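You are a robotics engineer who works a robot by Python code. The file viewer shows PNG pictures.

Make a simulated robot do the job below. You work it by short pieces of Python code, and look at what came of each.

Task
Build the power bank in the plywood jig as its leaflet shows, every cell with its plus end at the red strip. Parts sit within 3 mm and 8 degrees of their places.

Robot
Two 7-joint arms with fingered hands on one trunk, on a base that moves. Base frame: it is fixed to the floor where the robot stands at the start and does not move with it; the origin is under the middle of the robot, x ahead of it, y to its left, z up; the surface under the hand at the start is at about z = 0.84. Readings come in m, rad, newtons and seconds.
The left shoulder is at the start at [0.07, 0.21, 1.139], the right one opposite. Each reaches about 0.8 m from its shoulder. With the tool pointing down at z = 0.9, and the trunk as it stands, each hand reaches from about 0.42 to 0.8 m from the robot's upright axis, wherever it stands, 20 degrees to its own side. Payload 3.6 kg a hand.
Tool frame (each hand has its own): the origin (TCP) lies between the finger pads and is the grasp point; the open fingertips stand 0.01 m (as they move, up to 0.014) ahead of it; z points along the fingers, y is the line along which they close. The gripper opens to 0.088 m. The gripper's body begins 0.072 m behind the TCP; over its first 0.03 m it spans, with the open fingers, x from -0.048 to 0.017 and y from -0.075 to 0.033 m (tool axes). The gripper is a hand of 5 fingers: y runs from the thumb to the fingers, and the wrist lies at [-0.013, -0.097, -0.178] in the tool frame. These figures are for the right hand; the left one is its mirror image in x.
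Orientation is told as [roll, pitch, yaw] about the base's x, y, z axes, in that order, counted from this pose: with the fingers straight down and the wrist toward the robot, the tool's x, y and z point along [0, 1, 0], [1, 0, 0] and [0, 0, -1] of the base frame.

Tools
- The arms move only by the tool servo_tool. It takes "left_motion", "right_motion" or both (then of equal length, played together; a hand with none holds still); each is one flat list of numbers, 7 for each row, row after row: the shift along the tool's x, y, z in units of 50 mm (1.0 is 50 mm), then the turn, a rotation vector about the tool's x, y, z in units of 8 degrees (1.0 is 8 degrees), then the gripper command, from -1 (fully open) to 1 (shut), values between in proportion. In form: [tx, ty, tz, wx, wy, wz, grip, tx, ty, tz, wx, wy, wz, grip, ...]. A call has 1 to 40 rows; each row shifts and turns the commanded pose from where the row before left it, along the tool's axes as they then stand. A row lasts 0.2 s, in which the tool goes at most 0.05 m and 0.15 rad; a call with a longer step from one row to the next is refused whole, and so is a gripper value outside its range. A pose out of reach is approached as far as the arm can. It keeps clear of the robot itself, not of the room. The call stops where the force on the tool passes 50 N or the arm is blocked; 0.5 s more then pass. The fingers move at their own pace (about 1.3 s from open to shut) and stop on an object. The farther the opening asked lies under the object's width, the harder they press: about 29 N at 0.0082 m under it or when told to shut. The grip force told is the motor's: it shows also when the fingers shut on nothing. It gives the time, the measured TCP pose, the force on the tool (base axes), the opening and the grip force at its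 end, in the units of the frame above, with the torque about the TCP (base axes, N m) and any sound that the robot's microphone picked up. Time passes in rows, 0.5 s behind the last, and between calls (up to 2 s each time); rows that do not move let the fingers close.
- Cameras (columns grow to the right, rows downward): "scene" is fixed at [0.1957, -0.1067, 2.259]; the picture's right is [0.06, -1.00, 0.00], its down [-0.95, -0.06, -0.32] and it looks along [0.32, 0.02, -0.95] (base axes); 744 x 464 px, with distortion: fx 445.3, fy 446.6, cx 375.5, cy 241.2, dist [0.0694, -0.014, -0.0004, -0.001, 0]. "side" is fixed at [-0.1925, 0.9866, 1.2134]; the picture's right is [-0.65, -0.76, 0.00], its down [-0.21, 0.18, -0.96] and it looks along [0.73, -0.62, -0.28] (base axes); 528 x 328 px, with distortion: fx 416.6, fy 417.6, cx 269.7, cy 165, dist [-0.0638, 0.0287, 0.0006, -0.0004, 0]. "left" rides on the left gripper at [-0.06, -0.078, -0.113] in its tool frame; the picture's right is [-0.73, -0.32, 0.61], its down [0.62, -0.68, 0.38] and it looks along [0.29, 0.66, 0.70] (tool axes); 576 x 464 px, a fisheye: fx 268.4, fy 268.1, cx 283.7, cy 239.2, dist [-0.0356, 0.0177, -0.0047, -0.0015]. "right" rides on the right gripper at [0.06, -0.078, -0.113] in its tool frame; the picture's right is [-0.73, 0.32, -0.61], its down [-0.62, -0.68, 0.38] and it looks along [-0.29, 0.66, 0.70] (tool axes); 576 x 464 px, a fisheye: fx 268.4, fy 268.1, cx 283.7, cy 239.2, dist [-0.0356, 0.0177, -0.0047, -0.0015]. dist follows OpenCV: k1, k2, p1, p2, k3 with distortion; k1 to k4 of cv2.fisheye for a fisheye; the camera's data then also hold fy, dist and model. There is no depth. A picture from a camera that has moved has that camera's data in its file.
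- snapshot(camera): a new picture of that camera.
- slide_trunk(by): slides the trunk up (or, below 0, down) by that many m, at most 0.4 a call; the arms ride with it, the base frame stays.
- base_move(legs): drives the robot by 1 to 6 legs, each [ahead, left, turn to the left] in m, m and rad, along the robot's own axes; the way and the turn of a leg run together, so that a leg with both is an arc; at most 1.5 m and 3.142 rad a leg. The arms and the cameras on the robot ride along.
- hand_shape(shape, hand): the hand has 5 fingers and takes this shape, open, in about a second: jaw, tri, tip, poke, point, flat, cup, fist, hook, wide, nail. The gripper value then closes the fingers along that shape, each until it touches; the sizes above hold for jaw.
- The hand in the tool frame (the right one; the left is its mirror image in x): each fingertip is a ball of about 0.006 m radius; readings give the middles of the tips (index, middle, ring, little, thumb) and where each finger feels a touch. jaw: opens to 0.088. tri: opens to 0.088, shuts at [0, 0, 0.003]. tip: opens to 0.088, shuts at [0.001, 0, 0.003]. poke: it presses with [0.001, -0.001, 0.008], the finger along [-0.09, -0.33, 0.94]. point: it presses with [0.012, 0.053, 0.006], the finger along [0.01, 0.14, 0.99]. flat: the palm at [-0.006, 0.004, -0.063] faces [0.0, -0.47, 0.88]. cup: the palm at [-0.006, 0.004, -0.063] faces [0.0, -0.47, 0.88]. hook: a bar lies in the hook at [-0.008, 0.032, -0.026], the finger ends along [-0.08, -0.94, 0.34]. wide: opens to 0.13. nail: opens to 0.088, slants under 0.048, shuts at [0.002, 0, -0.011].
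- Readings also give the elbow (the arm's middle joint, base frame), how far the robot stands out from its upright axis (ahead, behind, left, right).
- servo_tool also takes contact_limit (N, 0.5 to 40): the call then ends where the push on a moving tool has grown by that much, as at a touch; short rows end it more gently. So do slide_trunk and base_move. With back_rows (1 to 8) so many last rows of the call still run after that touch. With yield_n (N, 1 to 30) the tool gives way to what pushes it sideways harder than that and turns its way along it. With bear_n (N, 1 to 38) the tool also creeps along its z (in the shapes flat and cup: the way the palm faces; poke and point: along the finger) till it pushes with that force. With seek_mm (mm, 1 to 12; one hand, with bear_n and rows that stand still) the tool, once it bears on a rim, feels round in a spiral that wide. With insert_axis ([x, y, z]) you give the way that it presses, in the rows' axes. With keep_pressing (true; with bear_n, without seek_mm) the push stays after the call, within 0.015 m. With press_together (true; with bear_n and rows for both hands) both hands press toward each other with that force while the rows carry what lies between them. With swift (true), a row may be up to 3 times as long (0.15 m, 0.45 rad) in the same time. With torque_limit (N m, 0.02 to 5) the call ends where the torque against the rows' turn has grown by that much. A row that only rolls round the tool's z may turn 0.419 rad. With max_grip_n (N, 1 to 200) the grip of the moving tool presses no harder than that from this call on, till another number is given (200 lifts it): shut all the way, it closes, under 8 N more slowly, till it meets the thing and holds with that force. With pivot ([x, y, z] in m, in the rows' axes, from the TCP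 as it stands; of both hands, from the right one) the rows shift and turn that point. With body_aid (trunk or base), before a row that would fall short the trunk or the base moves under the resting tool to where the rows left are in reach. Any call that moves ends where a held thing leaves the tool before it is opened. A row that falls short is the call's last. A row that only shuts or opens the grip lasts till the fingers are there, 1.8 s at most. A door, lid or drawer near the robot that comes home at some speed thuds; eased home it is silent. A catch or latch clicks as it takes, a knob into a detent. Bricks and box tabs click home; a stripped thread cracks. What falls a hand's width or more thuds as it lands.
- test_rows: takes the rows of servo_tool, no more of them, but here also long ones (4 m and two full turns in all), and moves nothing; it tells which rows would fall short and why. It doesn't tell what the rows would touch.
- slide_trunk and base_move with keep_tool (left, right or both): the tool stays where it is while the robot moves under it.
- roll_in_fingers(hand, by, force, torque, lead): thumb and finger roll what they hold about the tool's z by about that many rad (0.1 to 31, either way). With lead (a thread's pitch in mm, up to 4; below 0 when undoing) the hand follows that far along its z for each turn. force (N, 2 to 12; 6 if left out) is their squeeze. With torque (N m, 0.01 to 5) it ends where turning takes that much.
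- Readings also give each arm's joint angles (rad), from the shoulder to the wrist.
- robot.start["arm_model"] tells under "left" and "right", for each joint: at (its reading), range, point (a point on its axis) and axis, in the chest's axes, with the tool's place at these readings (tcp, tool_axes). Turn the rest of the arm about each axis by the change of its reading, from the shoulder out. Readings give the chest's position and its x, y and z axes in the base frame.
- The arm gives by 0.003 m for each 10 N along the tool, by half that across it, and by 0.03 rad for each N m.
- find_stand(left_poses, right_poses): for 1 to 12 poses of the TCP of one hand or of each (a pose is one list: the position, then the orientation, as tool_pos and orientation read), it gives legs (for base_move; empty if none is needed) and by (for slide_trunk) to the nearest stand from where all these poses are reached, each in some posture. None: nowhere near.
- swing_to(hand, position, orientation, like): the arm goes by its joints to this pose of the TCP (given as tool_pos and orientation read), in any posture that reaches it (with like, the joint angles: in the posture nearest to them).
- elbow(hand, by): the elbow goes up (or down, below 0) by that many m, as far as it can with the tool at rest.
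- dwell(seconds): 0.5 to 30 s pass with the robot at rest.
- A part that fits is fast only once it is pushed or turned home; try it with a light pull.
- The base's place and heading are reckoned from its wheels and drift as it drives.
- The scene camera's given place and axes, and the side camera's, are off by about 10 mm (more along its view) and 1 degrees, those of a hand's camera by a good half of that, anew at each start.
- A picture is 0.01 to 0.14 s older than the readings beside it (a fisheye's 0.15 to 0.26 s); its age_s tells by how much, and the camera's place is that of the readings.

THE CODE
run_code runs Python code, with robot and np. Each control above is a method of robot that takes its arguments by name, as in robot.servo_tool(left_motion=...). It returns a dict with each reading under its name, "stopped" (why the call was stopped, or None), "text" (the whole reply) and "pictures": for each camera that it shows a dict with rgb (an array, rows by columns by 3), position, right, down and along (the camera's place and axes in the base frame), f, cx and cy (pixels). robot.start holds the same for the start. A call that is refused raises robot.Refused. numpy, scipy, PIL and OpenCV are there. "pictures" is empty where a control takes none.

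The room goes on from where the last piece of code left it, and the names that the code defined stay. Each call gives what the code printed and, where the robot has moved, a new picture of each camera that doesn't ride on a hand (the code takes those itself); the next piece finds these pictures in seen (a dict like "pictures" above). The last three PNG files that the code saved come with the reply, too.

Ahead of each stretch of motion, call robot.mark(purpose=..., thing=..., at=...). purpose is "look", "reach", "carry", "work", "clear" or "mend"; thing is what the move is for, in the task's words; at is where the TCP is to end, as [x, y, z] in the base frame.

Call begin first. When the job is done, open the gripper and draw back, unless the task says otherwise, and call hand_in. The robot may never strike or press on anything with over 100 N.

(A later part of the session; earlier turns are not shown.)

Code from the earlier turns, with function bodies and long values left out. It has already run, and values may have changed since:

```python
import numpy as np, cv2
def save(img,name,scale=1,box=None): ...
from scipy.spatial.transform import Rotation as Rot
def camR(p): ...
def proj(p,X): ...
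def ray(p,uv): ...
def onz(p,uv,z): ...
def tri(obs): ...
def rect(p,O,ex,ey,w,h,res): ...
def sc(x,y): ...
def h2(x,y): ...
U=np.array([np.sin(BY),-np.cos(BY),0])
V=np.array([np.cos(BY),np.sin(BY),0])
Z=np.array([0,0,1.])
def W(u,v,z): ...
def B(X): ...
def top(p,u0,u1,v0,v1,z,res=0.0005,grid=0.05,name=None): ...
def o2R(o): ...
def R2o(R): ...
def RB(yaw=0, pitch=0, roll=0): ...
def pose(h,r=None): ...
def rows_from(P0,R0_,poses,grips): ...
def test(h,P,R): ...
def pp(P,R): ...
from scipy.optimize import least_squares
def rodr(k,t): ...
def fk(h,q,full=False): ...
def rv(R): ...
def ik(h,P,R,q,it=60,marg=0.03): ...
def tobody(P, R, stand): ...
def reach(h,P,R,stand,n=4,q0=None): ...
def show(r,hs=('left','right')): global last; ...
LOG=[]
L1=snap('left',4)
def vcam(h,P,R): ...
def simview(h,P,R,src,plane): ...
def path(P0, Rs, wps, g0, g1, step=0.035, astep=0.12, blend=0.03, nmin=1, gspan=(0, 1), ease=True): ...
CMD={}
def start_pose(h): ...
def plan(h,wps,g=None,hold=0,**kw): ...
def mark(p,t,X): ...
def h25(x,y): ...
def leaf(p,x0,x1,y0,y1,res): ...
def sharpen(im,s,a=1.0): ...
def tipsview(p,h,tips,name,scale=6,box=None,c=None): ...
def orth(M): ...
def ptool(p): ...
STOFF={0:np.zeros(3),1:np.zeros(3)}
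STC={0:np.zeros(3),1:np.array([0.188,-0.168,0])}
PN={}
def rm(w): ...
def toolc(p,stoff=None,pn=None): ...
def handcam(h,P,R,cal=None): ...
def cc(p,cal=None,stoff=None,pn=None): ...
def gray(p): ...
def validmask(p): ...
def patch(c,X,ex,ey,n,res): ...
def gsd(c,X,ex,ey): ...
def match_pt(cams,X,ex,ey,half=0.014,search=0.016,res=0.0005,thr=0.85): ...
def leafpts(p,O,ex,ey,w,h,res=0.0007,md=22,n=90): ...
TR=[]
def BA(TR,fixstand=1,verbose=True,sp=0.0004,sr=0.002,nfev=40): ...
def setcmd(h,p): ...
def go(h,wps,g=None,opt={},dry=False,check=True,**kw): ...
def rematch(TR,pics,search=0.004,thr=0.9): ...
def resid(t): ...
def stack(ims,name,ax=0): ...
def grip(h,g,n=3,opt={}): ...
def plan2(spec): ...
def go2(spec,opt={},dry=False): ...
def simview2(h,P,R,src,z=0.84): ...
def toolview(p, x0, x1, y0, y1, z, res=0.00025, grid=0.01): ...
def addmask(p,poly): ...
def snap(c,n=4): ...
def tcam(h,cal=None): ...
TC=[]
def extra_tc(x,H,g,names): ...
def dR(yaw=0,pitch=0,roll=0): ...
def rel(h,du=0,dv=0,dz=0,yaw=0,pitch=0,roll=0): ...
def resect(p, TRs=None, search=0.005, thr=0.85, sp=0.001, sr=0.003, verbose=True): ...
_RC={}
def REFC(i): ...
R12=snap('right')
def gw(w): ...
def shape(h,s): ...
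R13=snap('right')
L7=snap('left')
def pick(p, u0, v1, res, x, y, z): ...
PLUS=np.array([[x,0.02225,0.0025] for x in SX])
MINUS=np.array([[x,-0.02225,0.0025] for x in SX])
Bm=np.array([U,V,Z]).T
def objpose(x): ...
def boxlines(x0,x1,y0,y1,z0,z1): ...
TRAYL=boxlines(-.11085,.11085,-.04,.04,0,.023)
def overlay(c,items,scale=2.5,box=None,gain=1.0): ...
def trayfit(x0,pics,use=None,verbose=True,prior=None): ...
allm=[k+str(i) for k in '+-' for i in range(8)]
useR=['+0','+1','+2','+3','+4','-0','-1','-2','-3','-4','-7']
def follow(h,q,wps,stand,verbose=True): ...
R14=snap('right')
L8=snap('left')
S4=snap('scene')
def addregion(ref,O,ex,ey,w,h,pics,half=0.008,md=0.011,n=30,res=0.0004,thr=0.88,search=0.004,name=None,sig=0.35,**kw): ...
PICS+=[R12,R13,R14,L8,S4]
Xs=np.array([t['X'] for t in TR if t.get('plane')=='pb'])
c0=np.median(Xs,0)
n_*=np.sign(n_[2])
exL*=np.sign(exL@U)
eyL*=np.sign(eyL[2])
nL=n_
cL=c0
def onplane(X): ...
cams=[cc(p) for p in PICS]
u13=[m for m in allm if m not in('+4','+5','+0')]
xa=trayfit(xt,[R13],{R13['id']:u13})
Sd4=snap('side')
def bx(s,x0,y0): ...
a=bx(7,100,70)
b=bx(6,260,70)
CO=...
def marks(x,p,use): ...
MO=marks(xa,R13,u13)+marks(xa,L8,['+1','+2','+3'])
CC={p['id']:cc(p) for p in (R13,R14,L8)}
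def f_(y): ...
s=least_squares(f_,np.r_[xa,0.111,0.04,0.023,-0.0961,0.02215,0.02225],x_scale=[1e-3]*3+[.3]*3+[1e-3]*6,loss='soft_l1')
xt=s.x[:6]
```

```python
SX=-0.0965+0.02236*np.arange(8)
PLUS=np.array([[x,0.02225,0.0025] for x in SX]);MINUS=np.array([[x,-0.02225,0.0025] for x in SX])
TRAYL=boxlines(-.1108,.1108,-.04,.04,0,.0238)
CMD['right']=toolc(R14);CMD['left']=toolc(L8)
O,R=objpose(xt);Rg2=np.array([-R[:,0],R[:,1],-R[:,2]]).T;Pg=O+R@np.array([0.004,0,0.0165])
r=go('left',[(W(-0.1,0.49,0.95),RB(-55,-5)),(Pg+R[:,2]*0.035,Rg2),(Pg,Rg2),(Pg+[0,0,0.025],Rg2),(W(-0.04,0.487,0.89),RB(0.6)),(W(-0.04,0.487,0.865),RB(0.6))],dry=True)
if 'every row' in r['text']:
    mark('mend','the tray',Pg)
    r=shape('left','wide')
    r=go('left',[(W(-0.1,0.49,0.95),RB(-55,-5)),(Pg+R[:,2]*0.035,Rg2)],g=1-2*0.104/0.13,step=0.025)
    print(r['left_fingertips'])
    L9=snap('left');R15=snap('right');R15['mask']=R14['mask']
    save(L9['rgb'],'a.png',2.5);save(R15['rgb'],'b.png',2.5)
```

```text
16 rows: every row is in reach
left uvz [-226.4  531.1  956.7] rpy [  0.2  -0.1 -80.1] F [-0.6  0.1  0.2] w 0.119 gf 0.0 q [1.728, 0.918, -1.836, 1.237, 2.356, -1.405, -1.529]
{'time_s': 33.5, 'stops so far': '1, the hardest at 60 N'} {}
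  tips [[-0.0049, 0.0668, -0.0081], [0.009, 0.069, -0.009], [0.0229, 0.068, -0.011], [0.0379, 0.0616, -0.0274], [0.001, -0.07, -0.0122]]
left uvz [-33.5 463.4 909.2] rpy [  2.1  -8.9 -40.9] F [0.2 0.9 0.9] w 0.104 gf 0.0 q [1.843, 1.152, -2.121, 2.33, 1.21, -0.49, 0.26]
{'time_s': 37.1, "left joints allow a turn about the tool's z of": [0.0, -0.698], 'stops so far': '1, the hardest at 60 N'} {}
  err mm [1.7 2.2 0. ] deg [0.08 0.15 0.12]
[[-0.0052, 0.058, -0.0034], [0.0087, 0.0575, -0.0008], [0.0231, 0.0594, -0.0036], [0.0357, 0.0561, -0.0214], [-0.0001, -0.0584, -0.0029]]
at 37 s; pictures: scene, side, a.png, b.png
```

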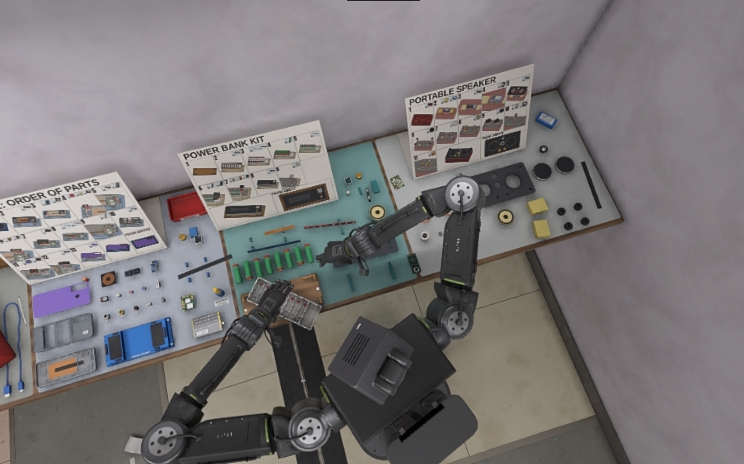

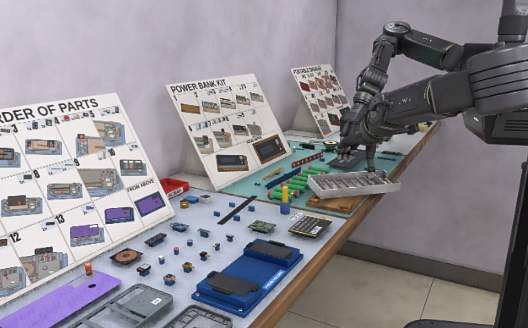

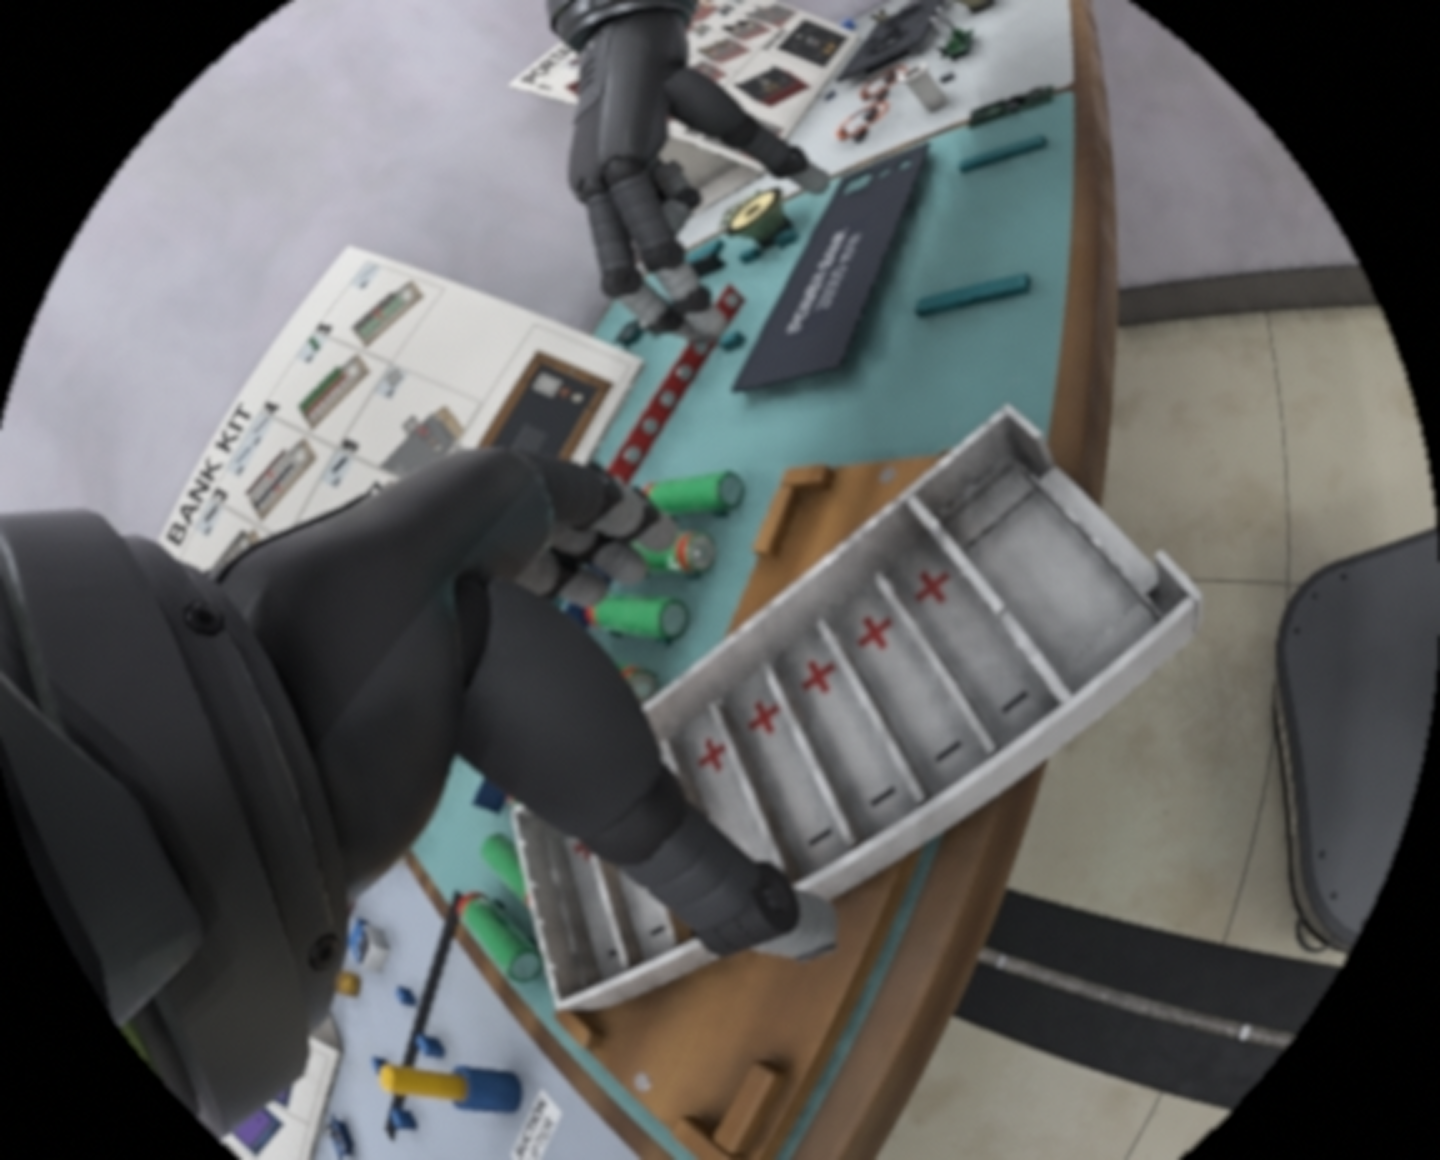

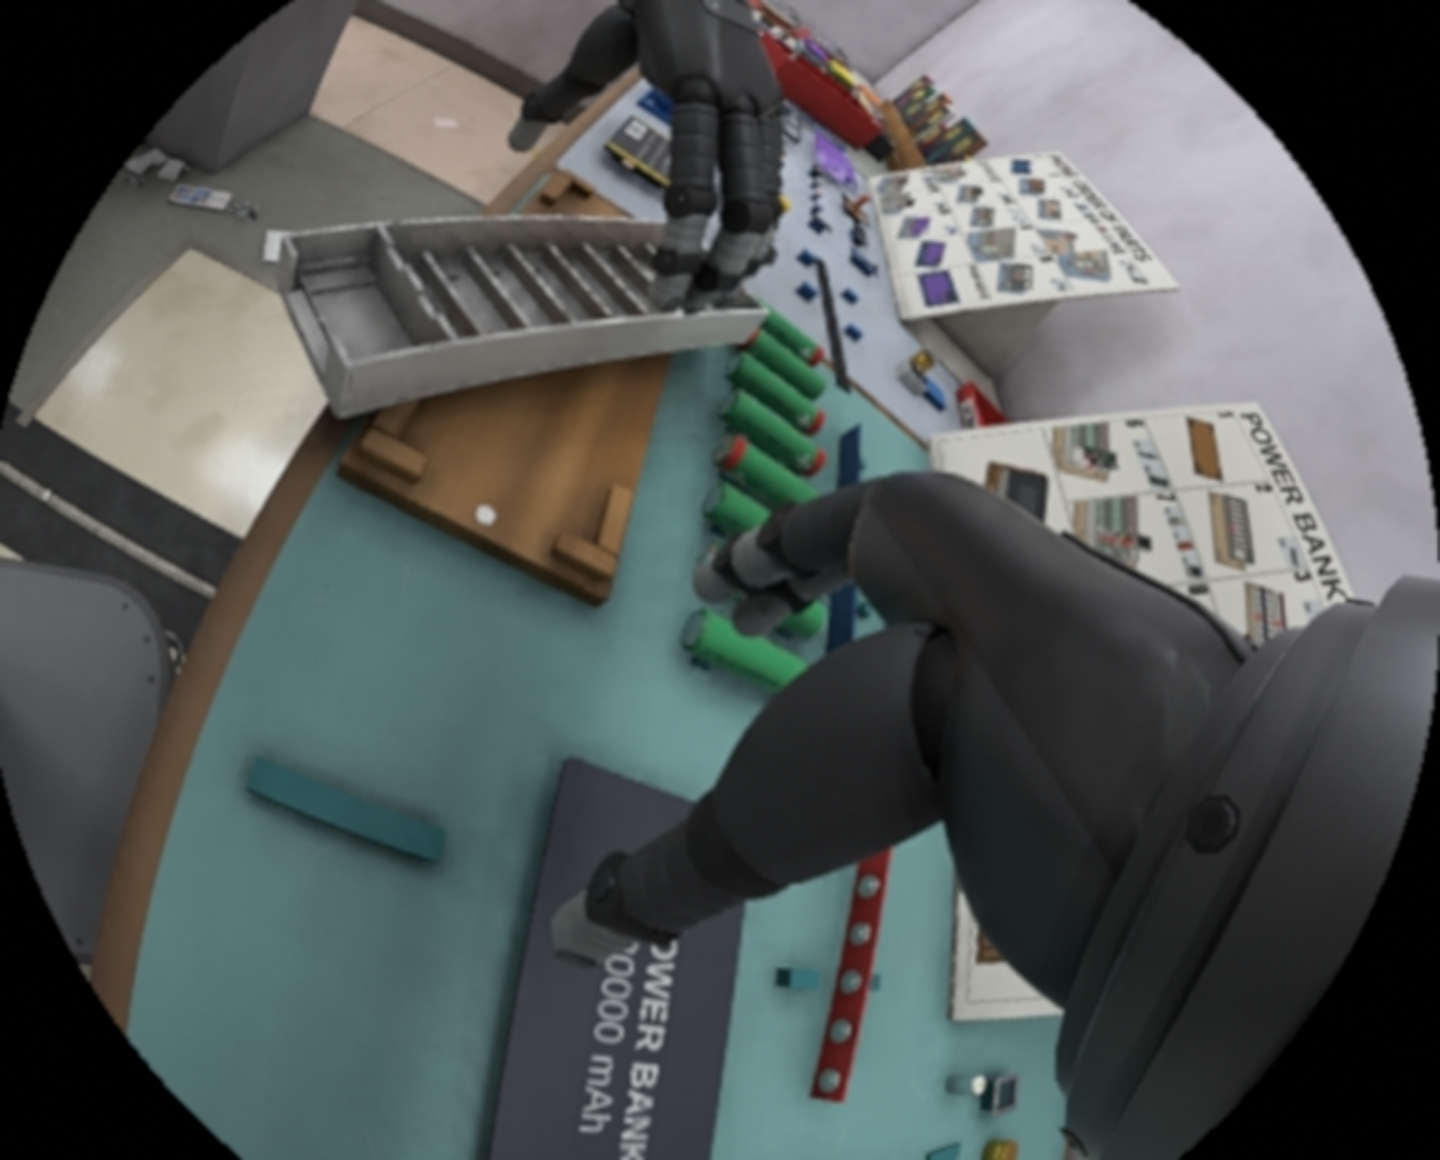

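```python
addmask(L9,[(1010,395),(1210,590),(560,1020),(500,800)]);m=L9['mask'];cv2.fillPoly(m,[(np.array([(540,0),(720,0),(840,190),(730,350),(590,300)])/2.5).astype(np.int32)],0)
resect(L9);resect(R15)
xl=trayfit(xt,[L9],{L9['id']:['+3','+4','+5','+6','+7','-4','-5','-6','-7','-1']})
Pt,Rt=toolc(L9);O,R=objpose(xl);print(np.round(Rt.T@(O-Pt)*1000,1),np.degrees(rv(Rg2.T@Rt)))
save(overlay(cc(L9),[(objpose(xt),TRAYL,(255,255,0))],4,(180,140,500,430)),'a.png')
```

```text
left 37 n 51 med 0.19 corr [ 0.  -0.3  0.8] [0.15 0.03 0.04] sd [0.2 0.4 0.3] tool [-34.4 462.3 909.6] [  2.06  -9.   -41.05]
right 38 n 39 med 0.08 corr [ 0.9  0.1 -0.3] [ 0.01 -0.04  0.04] sd [0.2 0.1 0.2] tool [153.3 533.3 920.5] [-0.29 -0.23 74.47]
tray [-35.8 470.6 857.6] [  8.71   2.06 -40.92] sd [0.12 0.32 0.39 0.46 0.31 0.18]
   [(37, '+3', 0.5), (37, '+4', 0.3), (37, '+5', 0.2), (37, '+6', 0.3), (37, '+7', 0.5), (37, '-1', 0.2), (37, '-4', 1.7), (37, '-5', 0.2), (37, '-6', 0.0), (37, '-7', 0.2)]
[ 4.6 -2.8 52.4] [-0.02692406  0.15476814  0.0371654 ]
at 37 s; pictures: a.png
```

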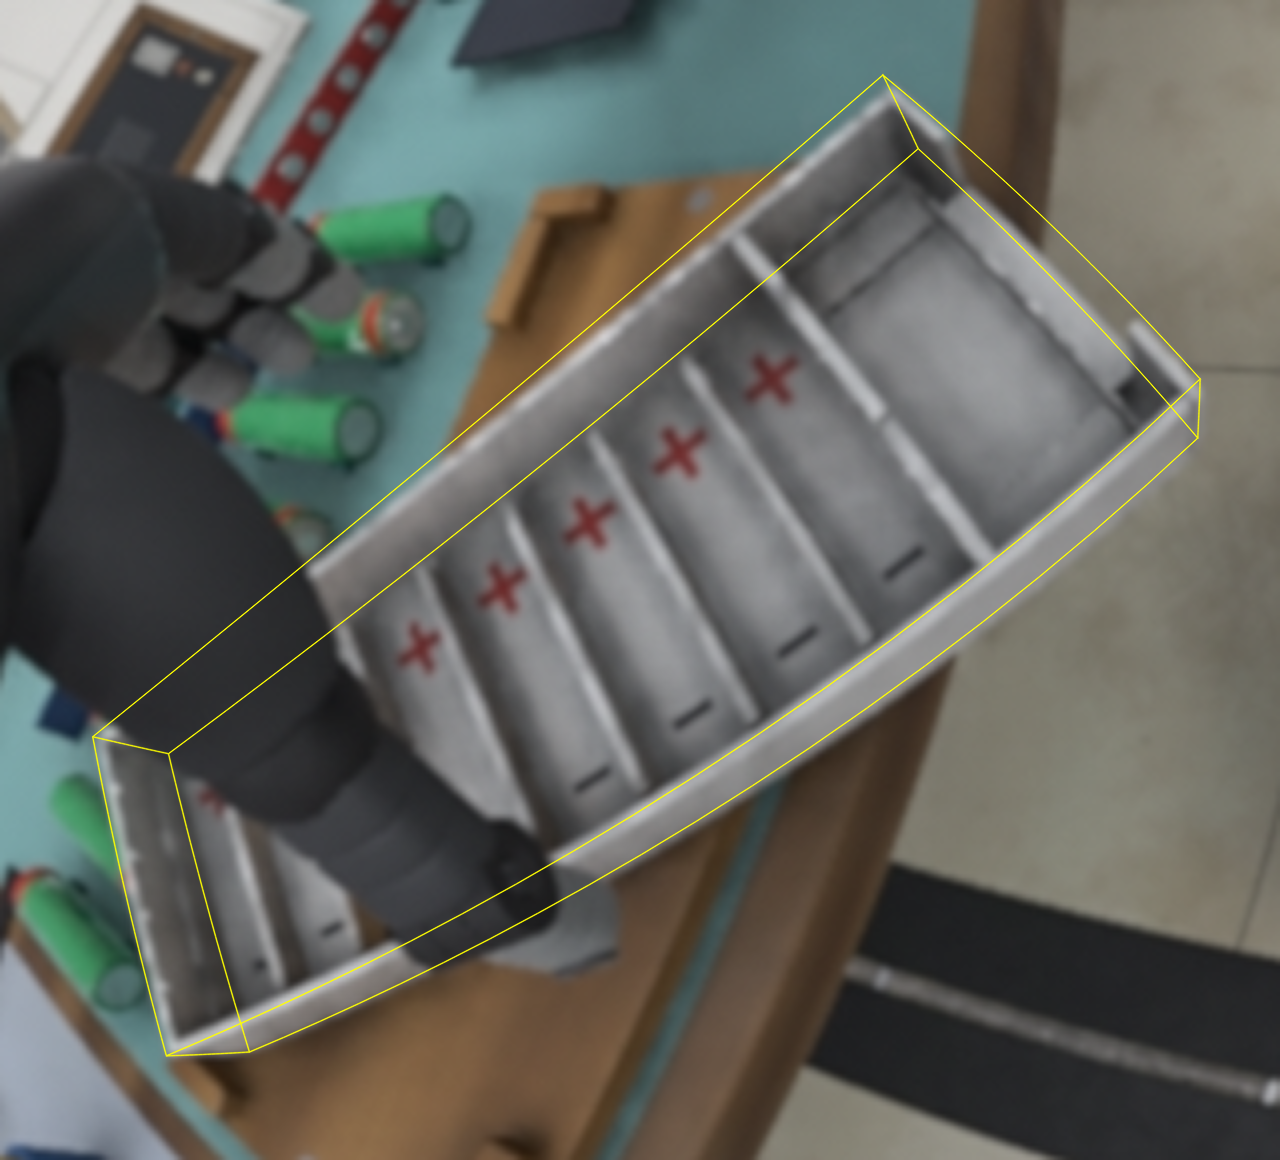

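```python
CMD['left']=toolc(L9)
def trel(h,x=0,y=0,z=0,w=(0,0,0)):
    P,R=CMD[h];return (P+R@np.array([x,y,z]),R@rm(np.radians(w)))
r=go('left',[trel('left',0.0005,-0.002,0.01),trel('left',0.0005,-0.002,0.0362)],step=0.01,blend=0.004)
if not r['stopped'] and 'left_touch' not in r:
    r=grip('left',1,1,dict(max_grip_n=16))
L10=snap('left');save(L10['rgb'],'a.png',2.5)
```

```text
left uvz [-31.9 466.9 873.3] rpy [  1.9  -9.1 -41. ] F [-0.1  0.   0.3] w 0.104 gf 0.1 q [1.74, 1.112, -2.145, 2.279, 1.04, -0.426, 0.349]
{'time_s': 38.7, "left joints allow a turn about the tool's z of": [0.0, -1.047], 'stops so far': '1, the hardest at 60 N'} {}
  err mm [ 1.4  0.6 -0.3] deg [-0.03 -0.11  0.  ]
left uvz [-31.8 466.5 873.5] rpy [  1.9  -9.1 -41. ] F [0.2 0.3 1.2] w 0.0779 gf 15.5 q [1.742, 1.112, -2.145, 2.281, 1.042, -0.424, 0.347]
{'time_s': 40.4, "left joints allow a turn about the tool's z of": [0.0, -1.047], 'stops so far': '1, the hardest at 60 N'} {'left_mean force': [0.17, -0.34, 0.41], 'left_touch': [[-0.0054, 0.0411, -0.0048], [0.0086, 0.0404, 0.003], [0.0221, 0.0405, -0.0007], None, [-0.0003, -0.0391, -0.0056]], 'right_mean force': [-0.08, 0.02, -0.23]}
  tips [[-0.0056, 0.047, 0.0028], [0.0091, 0.044, 0.0032], [0.0231, 0.0438, -0.0001], [0.0345, 0.0401, -0.0117], [-0.0009, -0.0441, 0.0033]]
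at 40 s; pictures: scene, side, a.png
```

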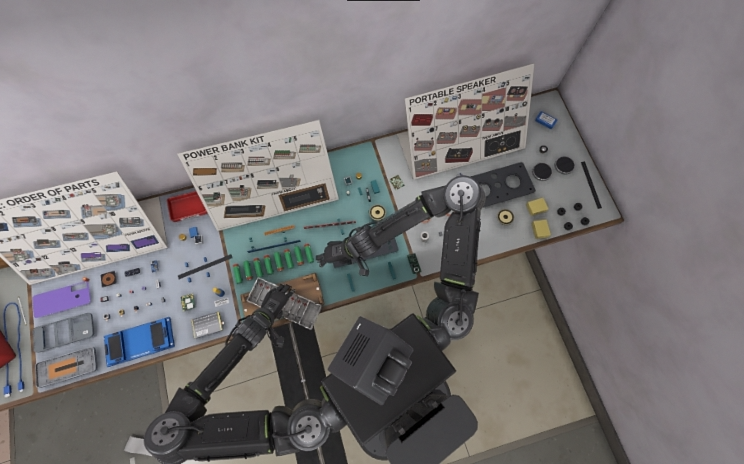

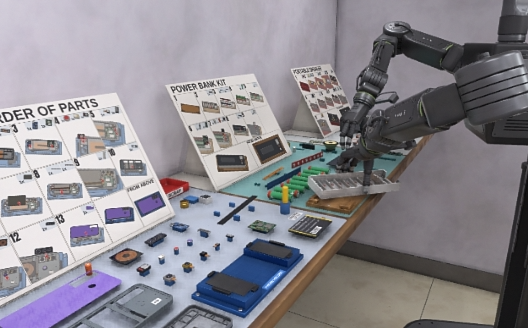

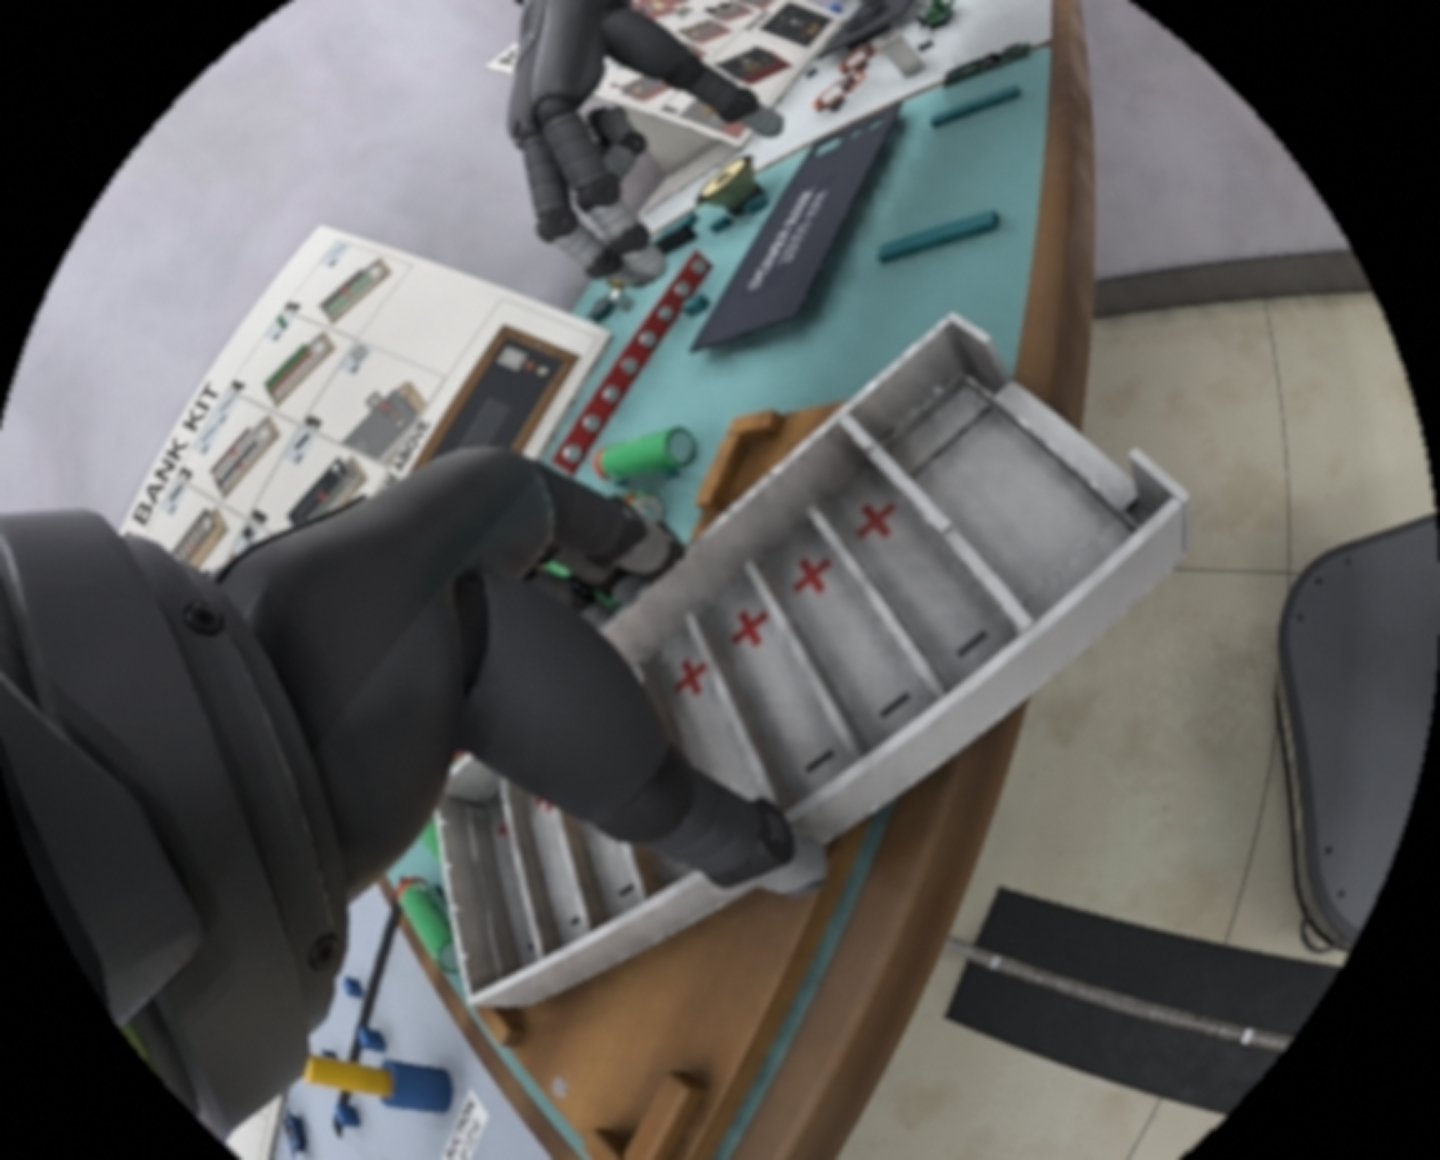

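```python
mark('mend','the tray',W(-0.039,0.486,0.869))
P0,Rr=CMD['left']
r=go('left',[(P0+[0,0,0.024],Rr@rm(np.radians([0,0,0]))),(W(-0.039,0.486,0.895),RB(-3,-1)),(W(-0.039,0.486,0.883),RB(0.6))],step=0.012,astep=0.09,blend=0.008)
L11=snap('left');R16=snap('right')
LTRAY=[(950,300),(1200,490),(1190,560),(470,1020),(430,780)]
addmask(L11,LTRAY);addmask(R16,[(400,100),(560,0),(830,0),(760,300),(640,560),(330,440)])
resect(L11);resect(R16)
save(L11['rgb'],'a.png',2.5);save(R16['rgb'],'b.png',2.5)
def inhand(p,x_tool):
    P,R=toolc(p);O=P+R@np.array(x_tool);Ro=np.array([-R[:,0],R[:,1],-R[:,2]]).T
    return np.r_[B(O),np.degrees(Rot.from_matrix(Bm.T@Ro).as_euler('xyz'))]
uL=['+4','+5','+6','+7','-5','-6','-7','-1','-2']
xh=trayfit(inhand(L11,[0.004,0.001,0.0185]),[L11],{L11['id']:uL})
save(overlay(cc(R16),[(objpose(xh),TRAYL,(255,255,0))],7,(120,60,290,240)),'c.png')
```

```text
left uvz [-39.3 485.  882.9] rpy [0.2 0.2 0.5] F [ 0.1 -0.5 -0.4] w 0.0765 gf 15.8 q [1.66, 0.934, -1.929, 2.353, 0.759, -1.101, 1.328]
{'time_s': 43.3, "left joints allow a turn about the tool's z of": [3.491, -2.094], 'stops so far': '1, the hardest at 60 N'} {'left_touch': [[-0.0051, 0.0399, -0.0048], [0.0087, 0.0403, 0.0036], [0.0234, 0.04, -0.0003], None, [0.0005, -0.0404, -0.0054]]}
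  err mm [-0.3 -1.  -0.1] deg [-0.17  0.23 -0.09]
left 40 n 94 med 0.15 corr [-0.6 -1.8  2.2] [ 0.25  0.07 -0.55] sd [0.2 0.4 0.4] tool [-39.  483.6 885.8] [ 0.14 -0.05 -0.27]
right 41 n 35 med 0.07 corr [ 1.  -0.1  0.1] [-0.01 -0.06  0.02] sd [0.3 0.2 0.6] tool [153.4 533.3 920.8] [-0.27 -0.21 74.46]
tray [-43.8 486.2 862.8] [ 2.31 -2.8  -0.9 ] sd [0.17 0.3  0.39 0.62 0.33 0.17]
   [(40, '+4', 2.3), (40, '+5', 1.1), (40, '+6', 0.2), (40, '+7', 1.1), (40, '-1', 0.1), (40, '-2', 1.2), (40, '-5', 2.7), (40, '-6', 0.0), (40, '-7', 1.9)]
at 43 s; pictures: scene, side, a.png, b.png, c.png
```

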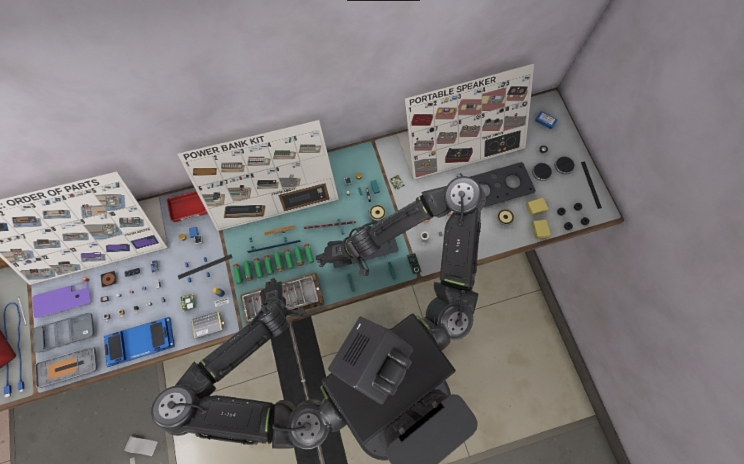

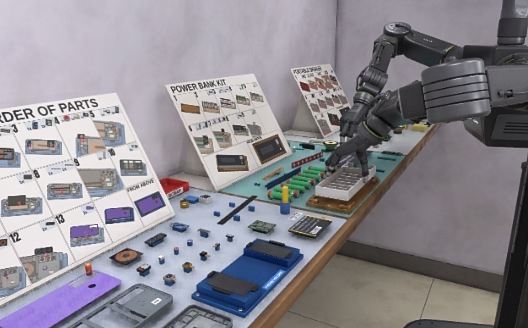

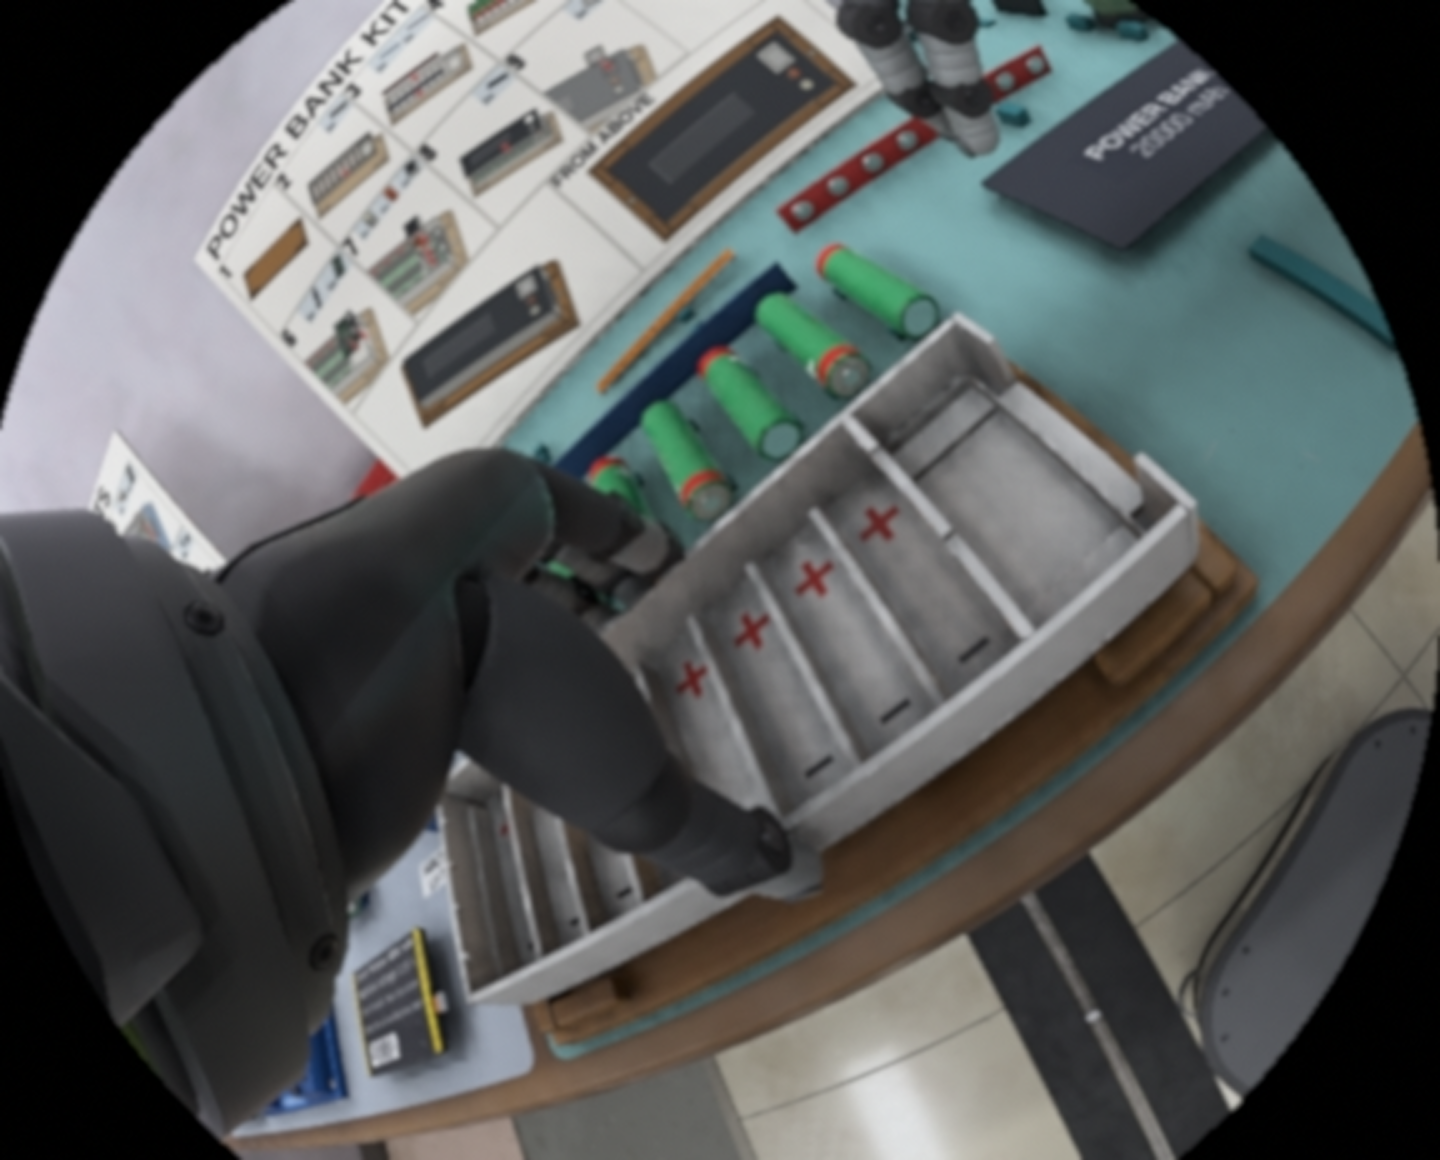

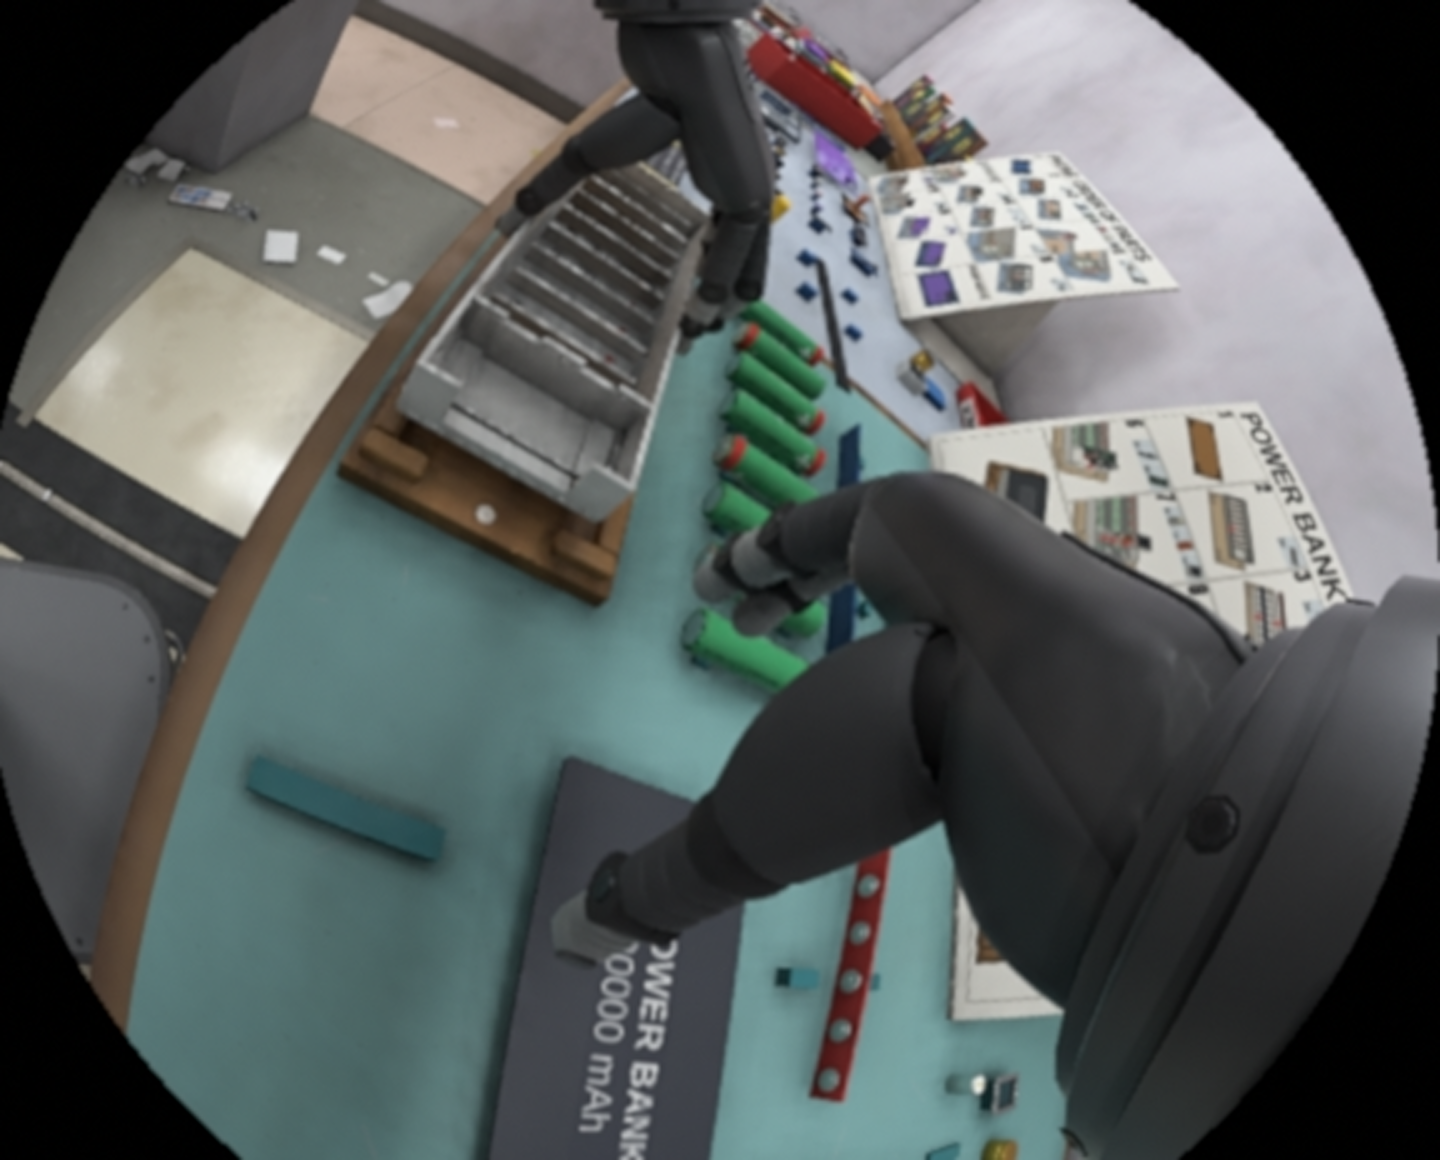

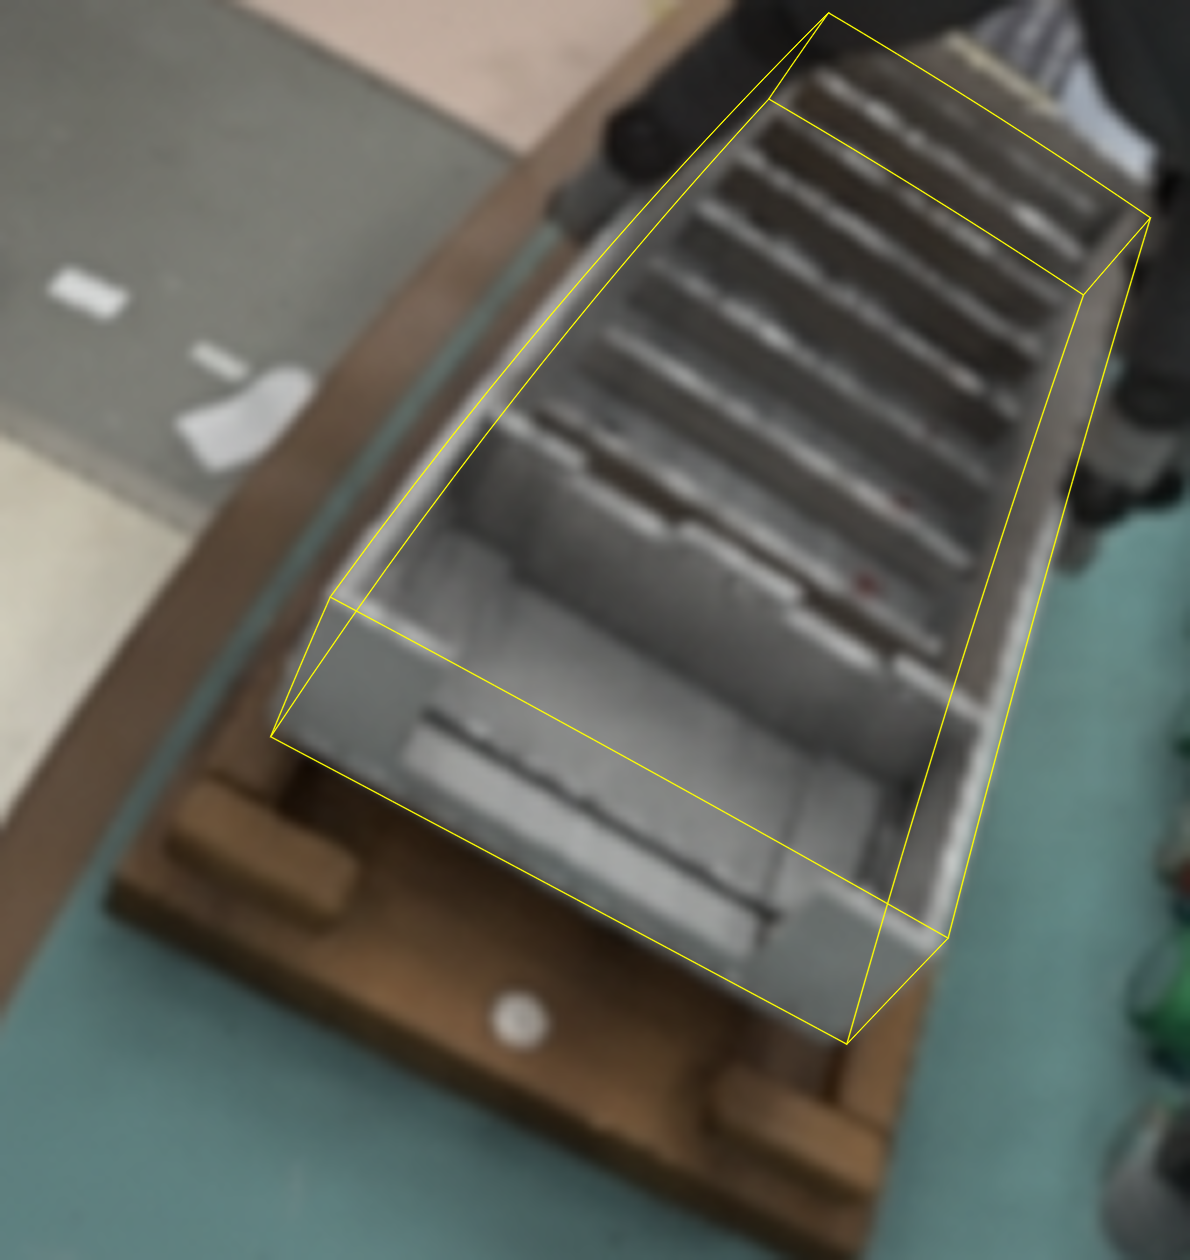

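```python
JIG=np.array([-0.0428,0.487,0.850,0,0,0.6])
JL=[]
for sx in(-1,1):
    for sy in(-1,1):
        for (xa_,xb_,ya,yb) in ((0.112,0.1208,0.026,0.0498),(0.080,0.111,0.0412,0.0498)):
            JL+=[l for l in boxlines(sx*xa_,sx*xb_,sy*ya,sy*yb,0,0.008) if l[0][2]>0 and l[1][2]>0]
c=cc(L11)
save(overlay(c,[(objpose(JIG),JL,(0,255,255))],7,(360,110,520,290),1.2),'a.png')
save(overlay(c,[(objpose(JIG),JL,(0,255,255))],9,(160,290,290,430),1.3),'b.png')
save(overlay(cc(R16),[(objpose(JIG),JL,(0,255,255))],7,(120,55,290,245),1.3),'c.png')
```

```text
at 43 s; pictures: a.png, b.png, c.png
```

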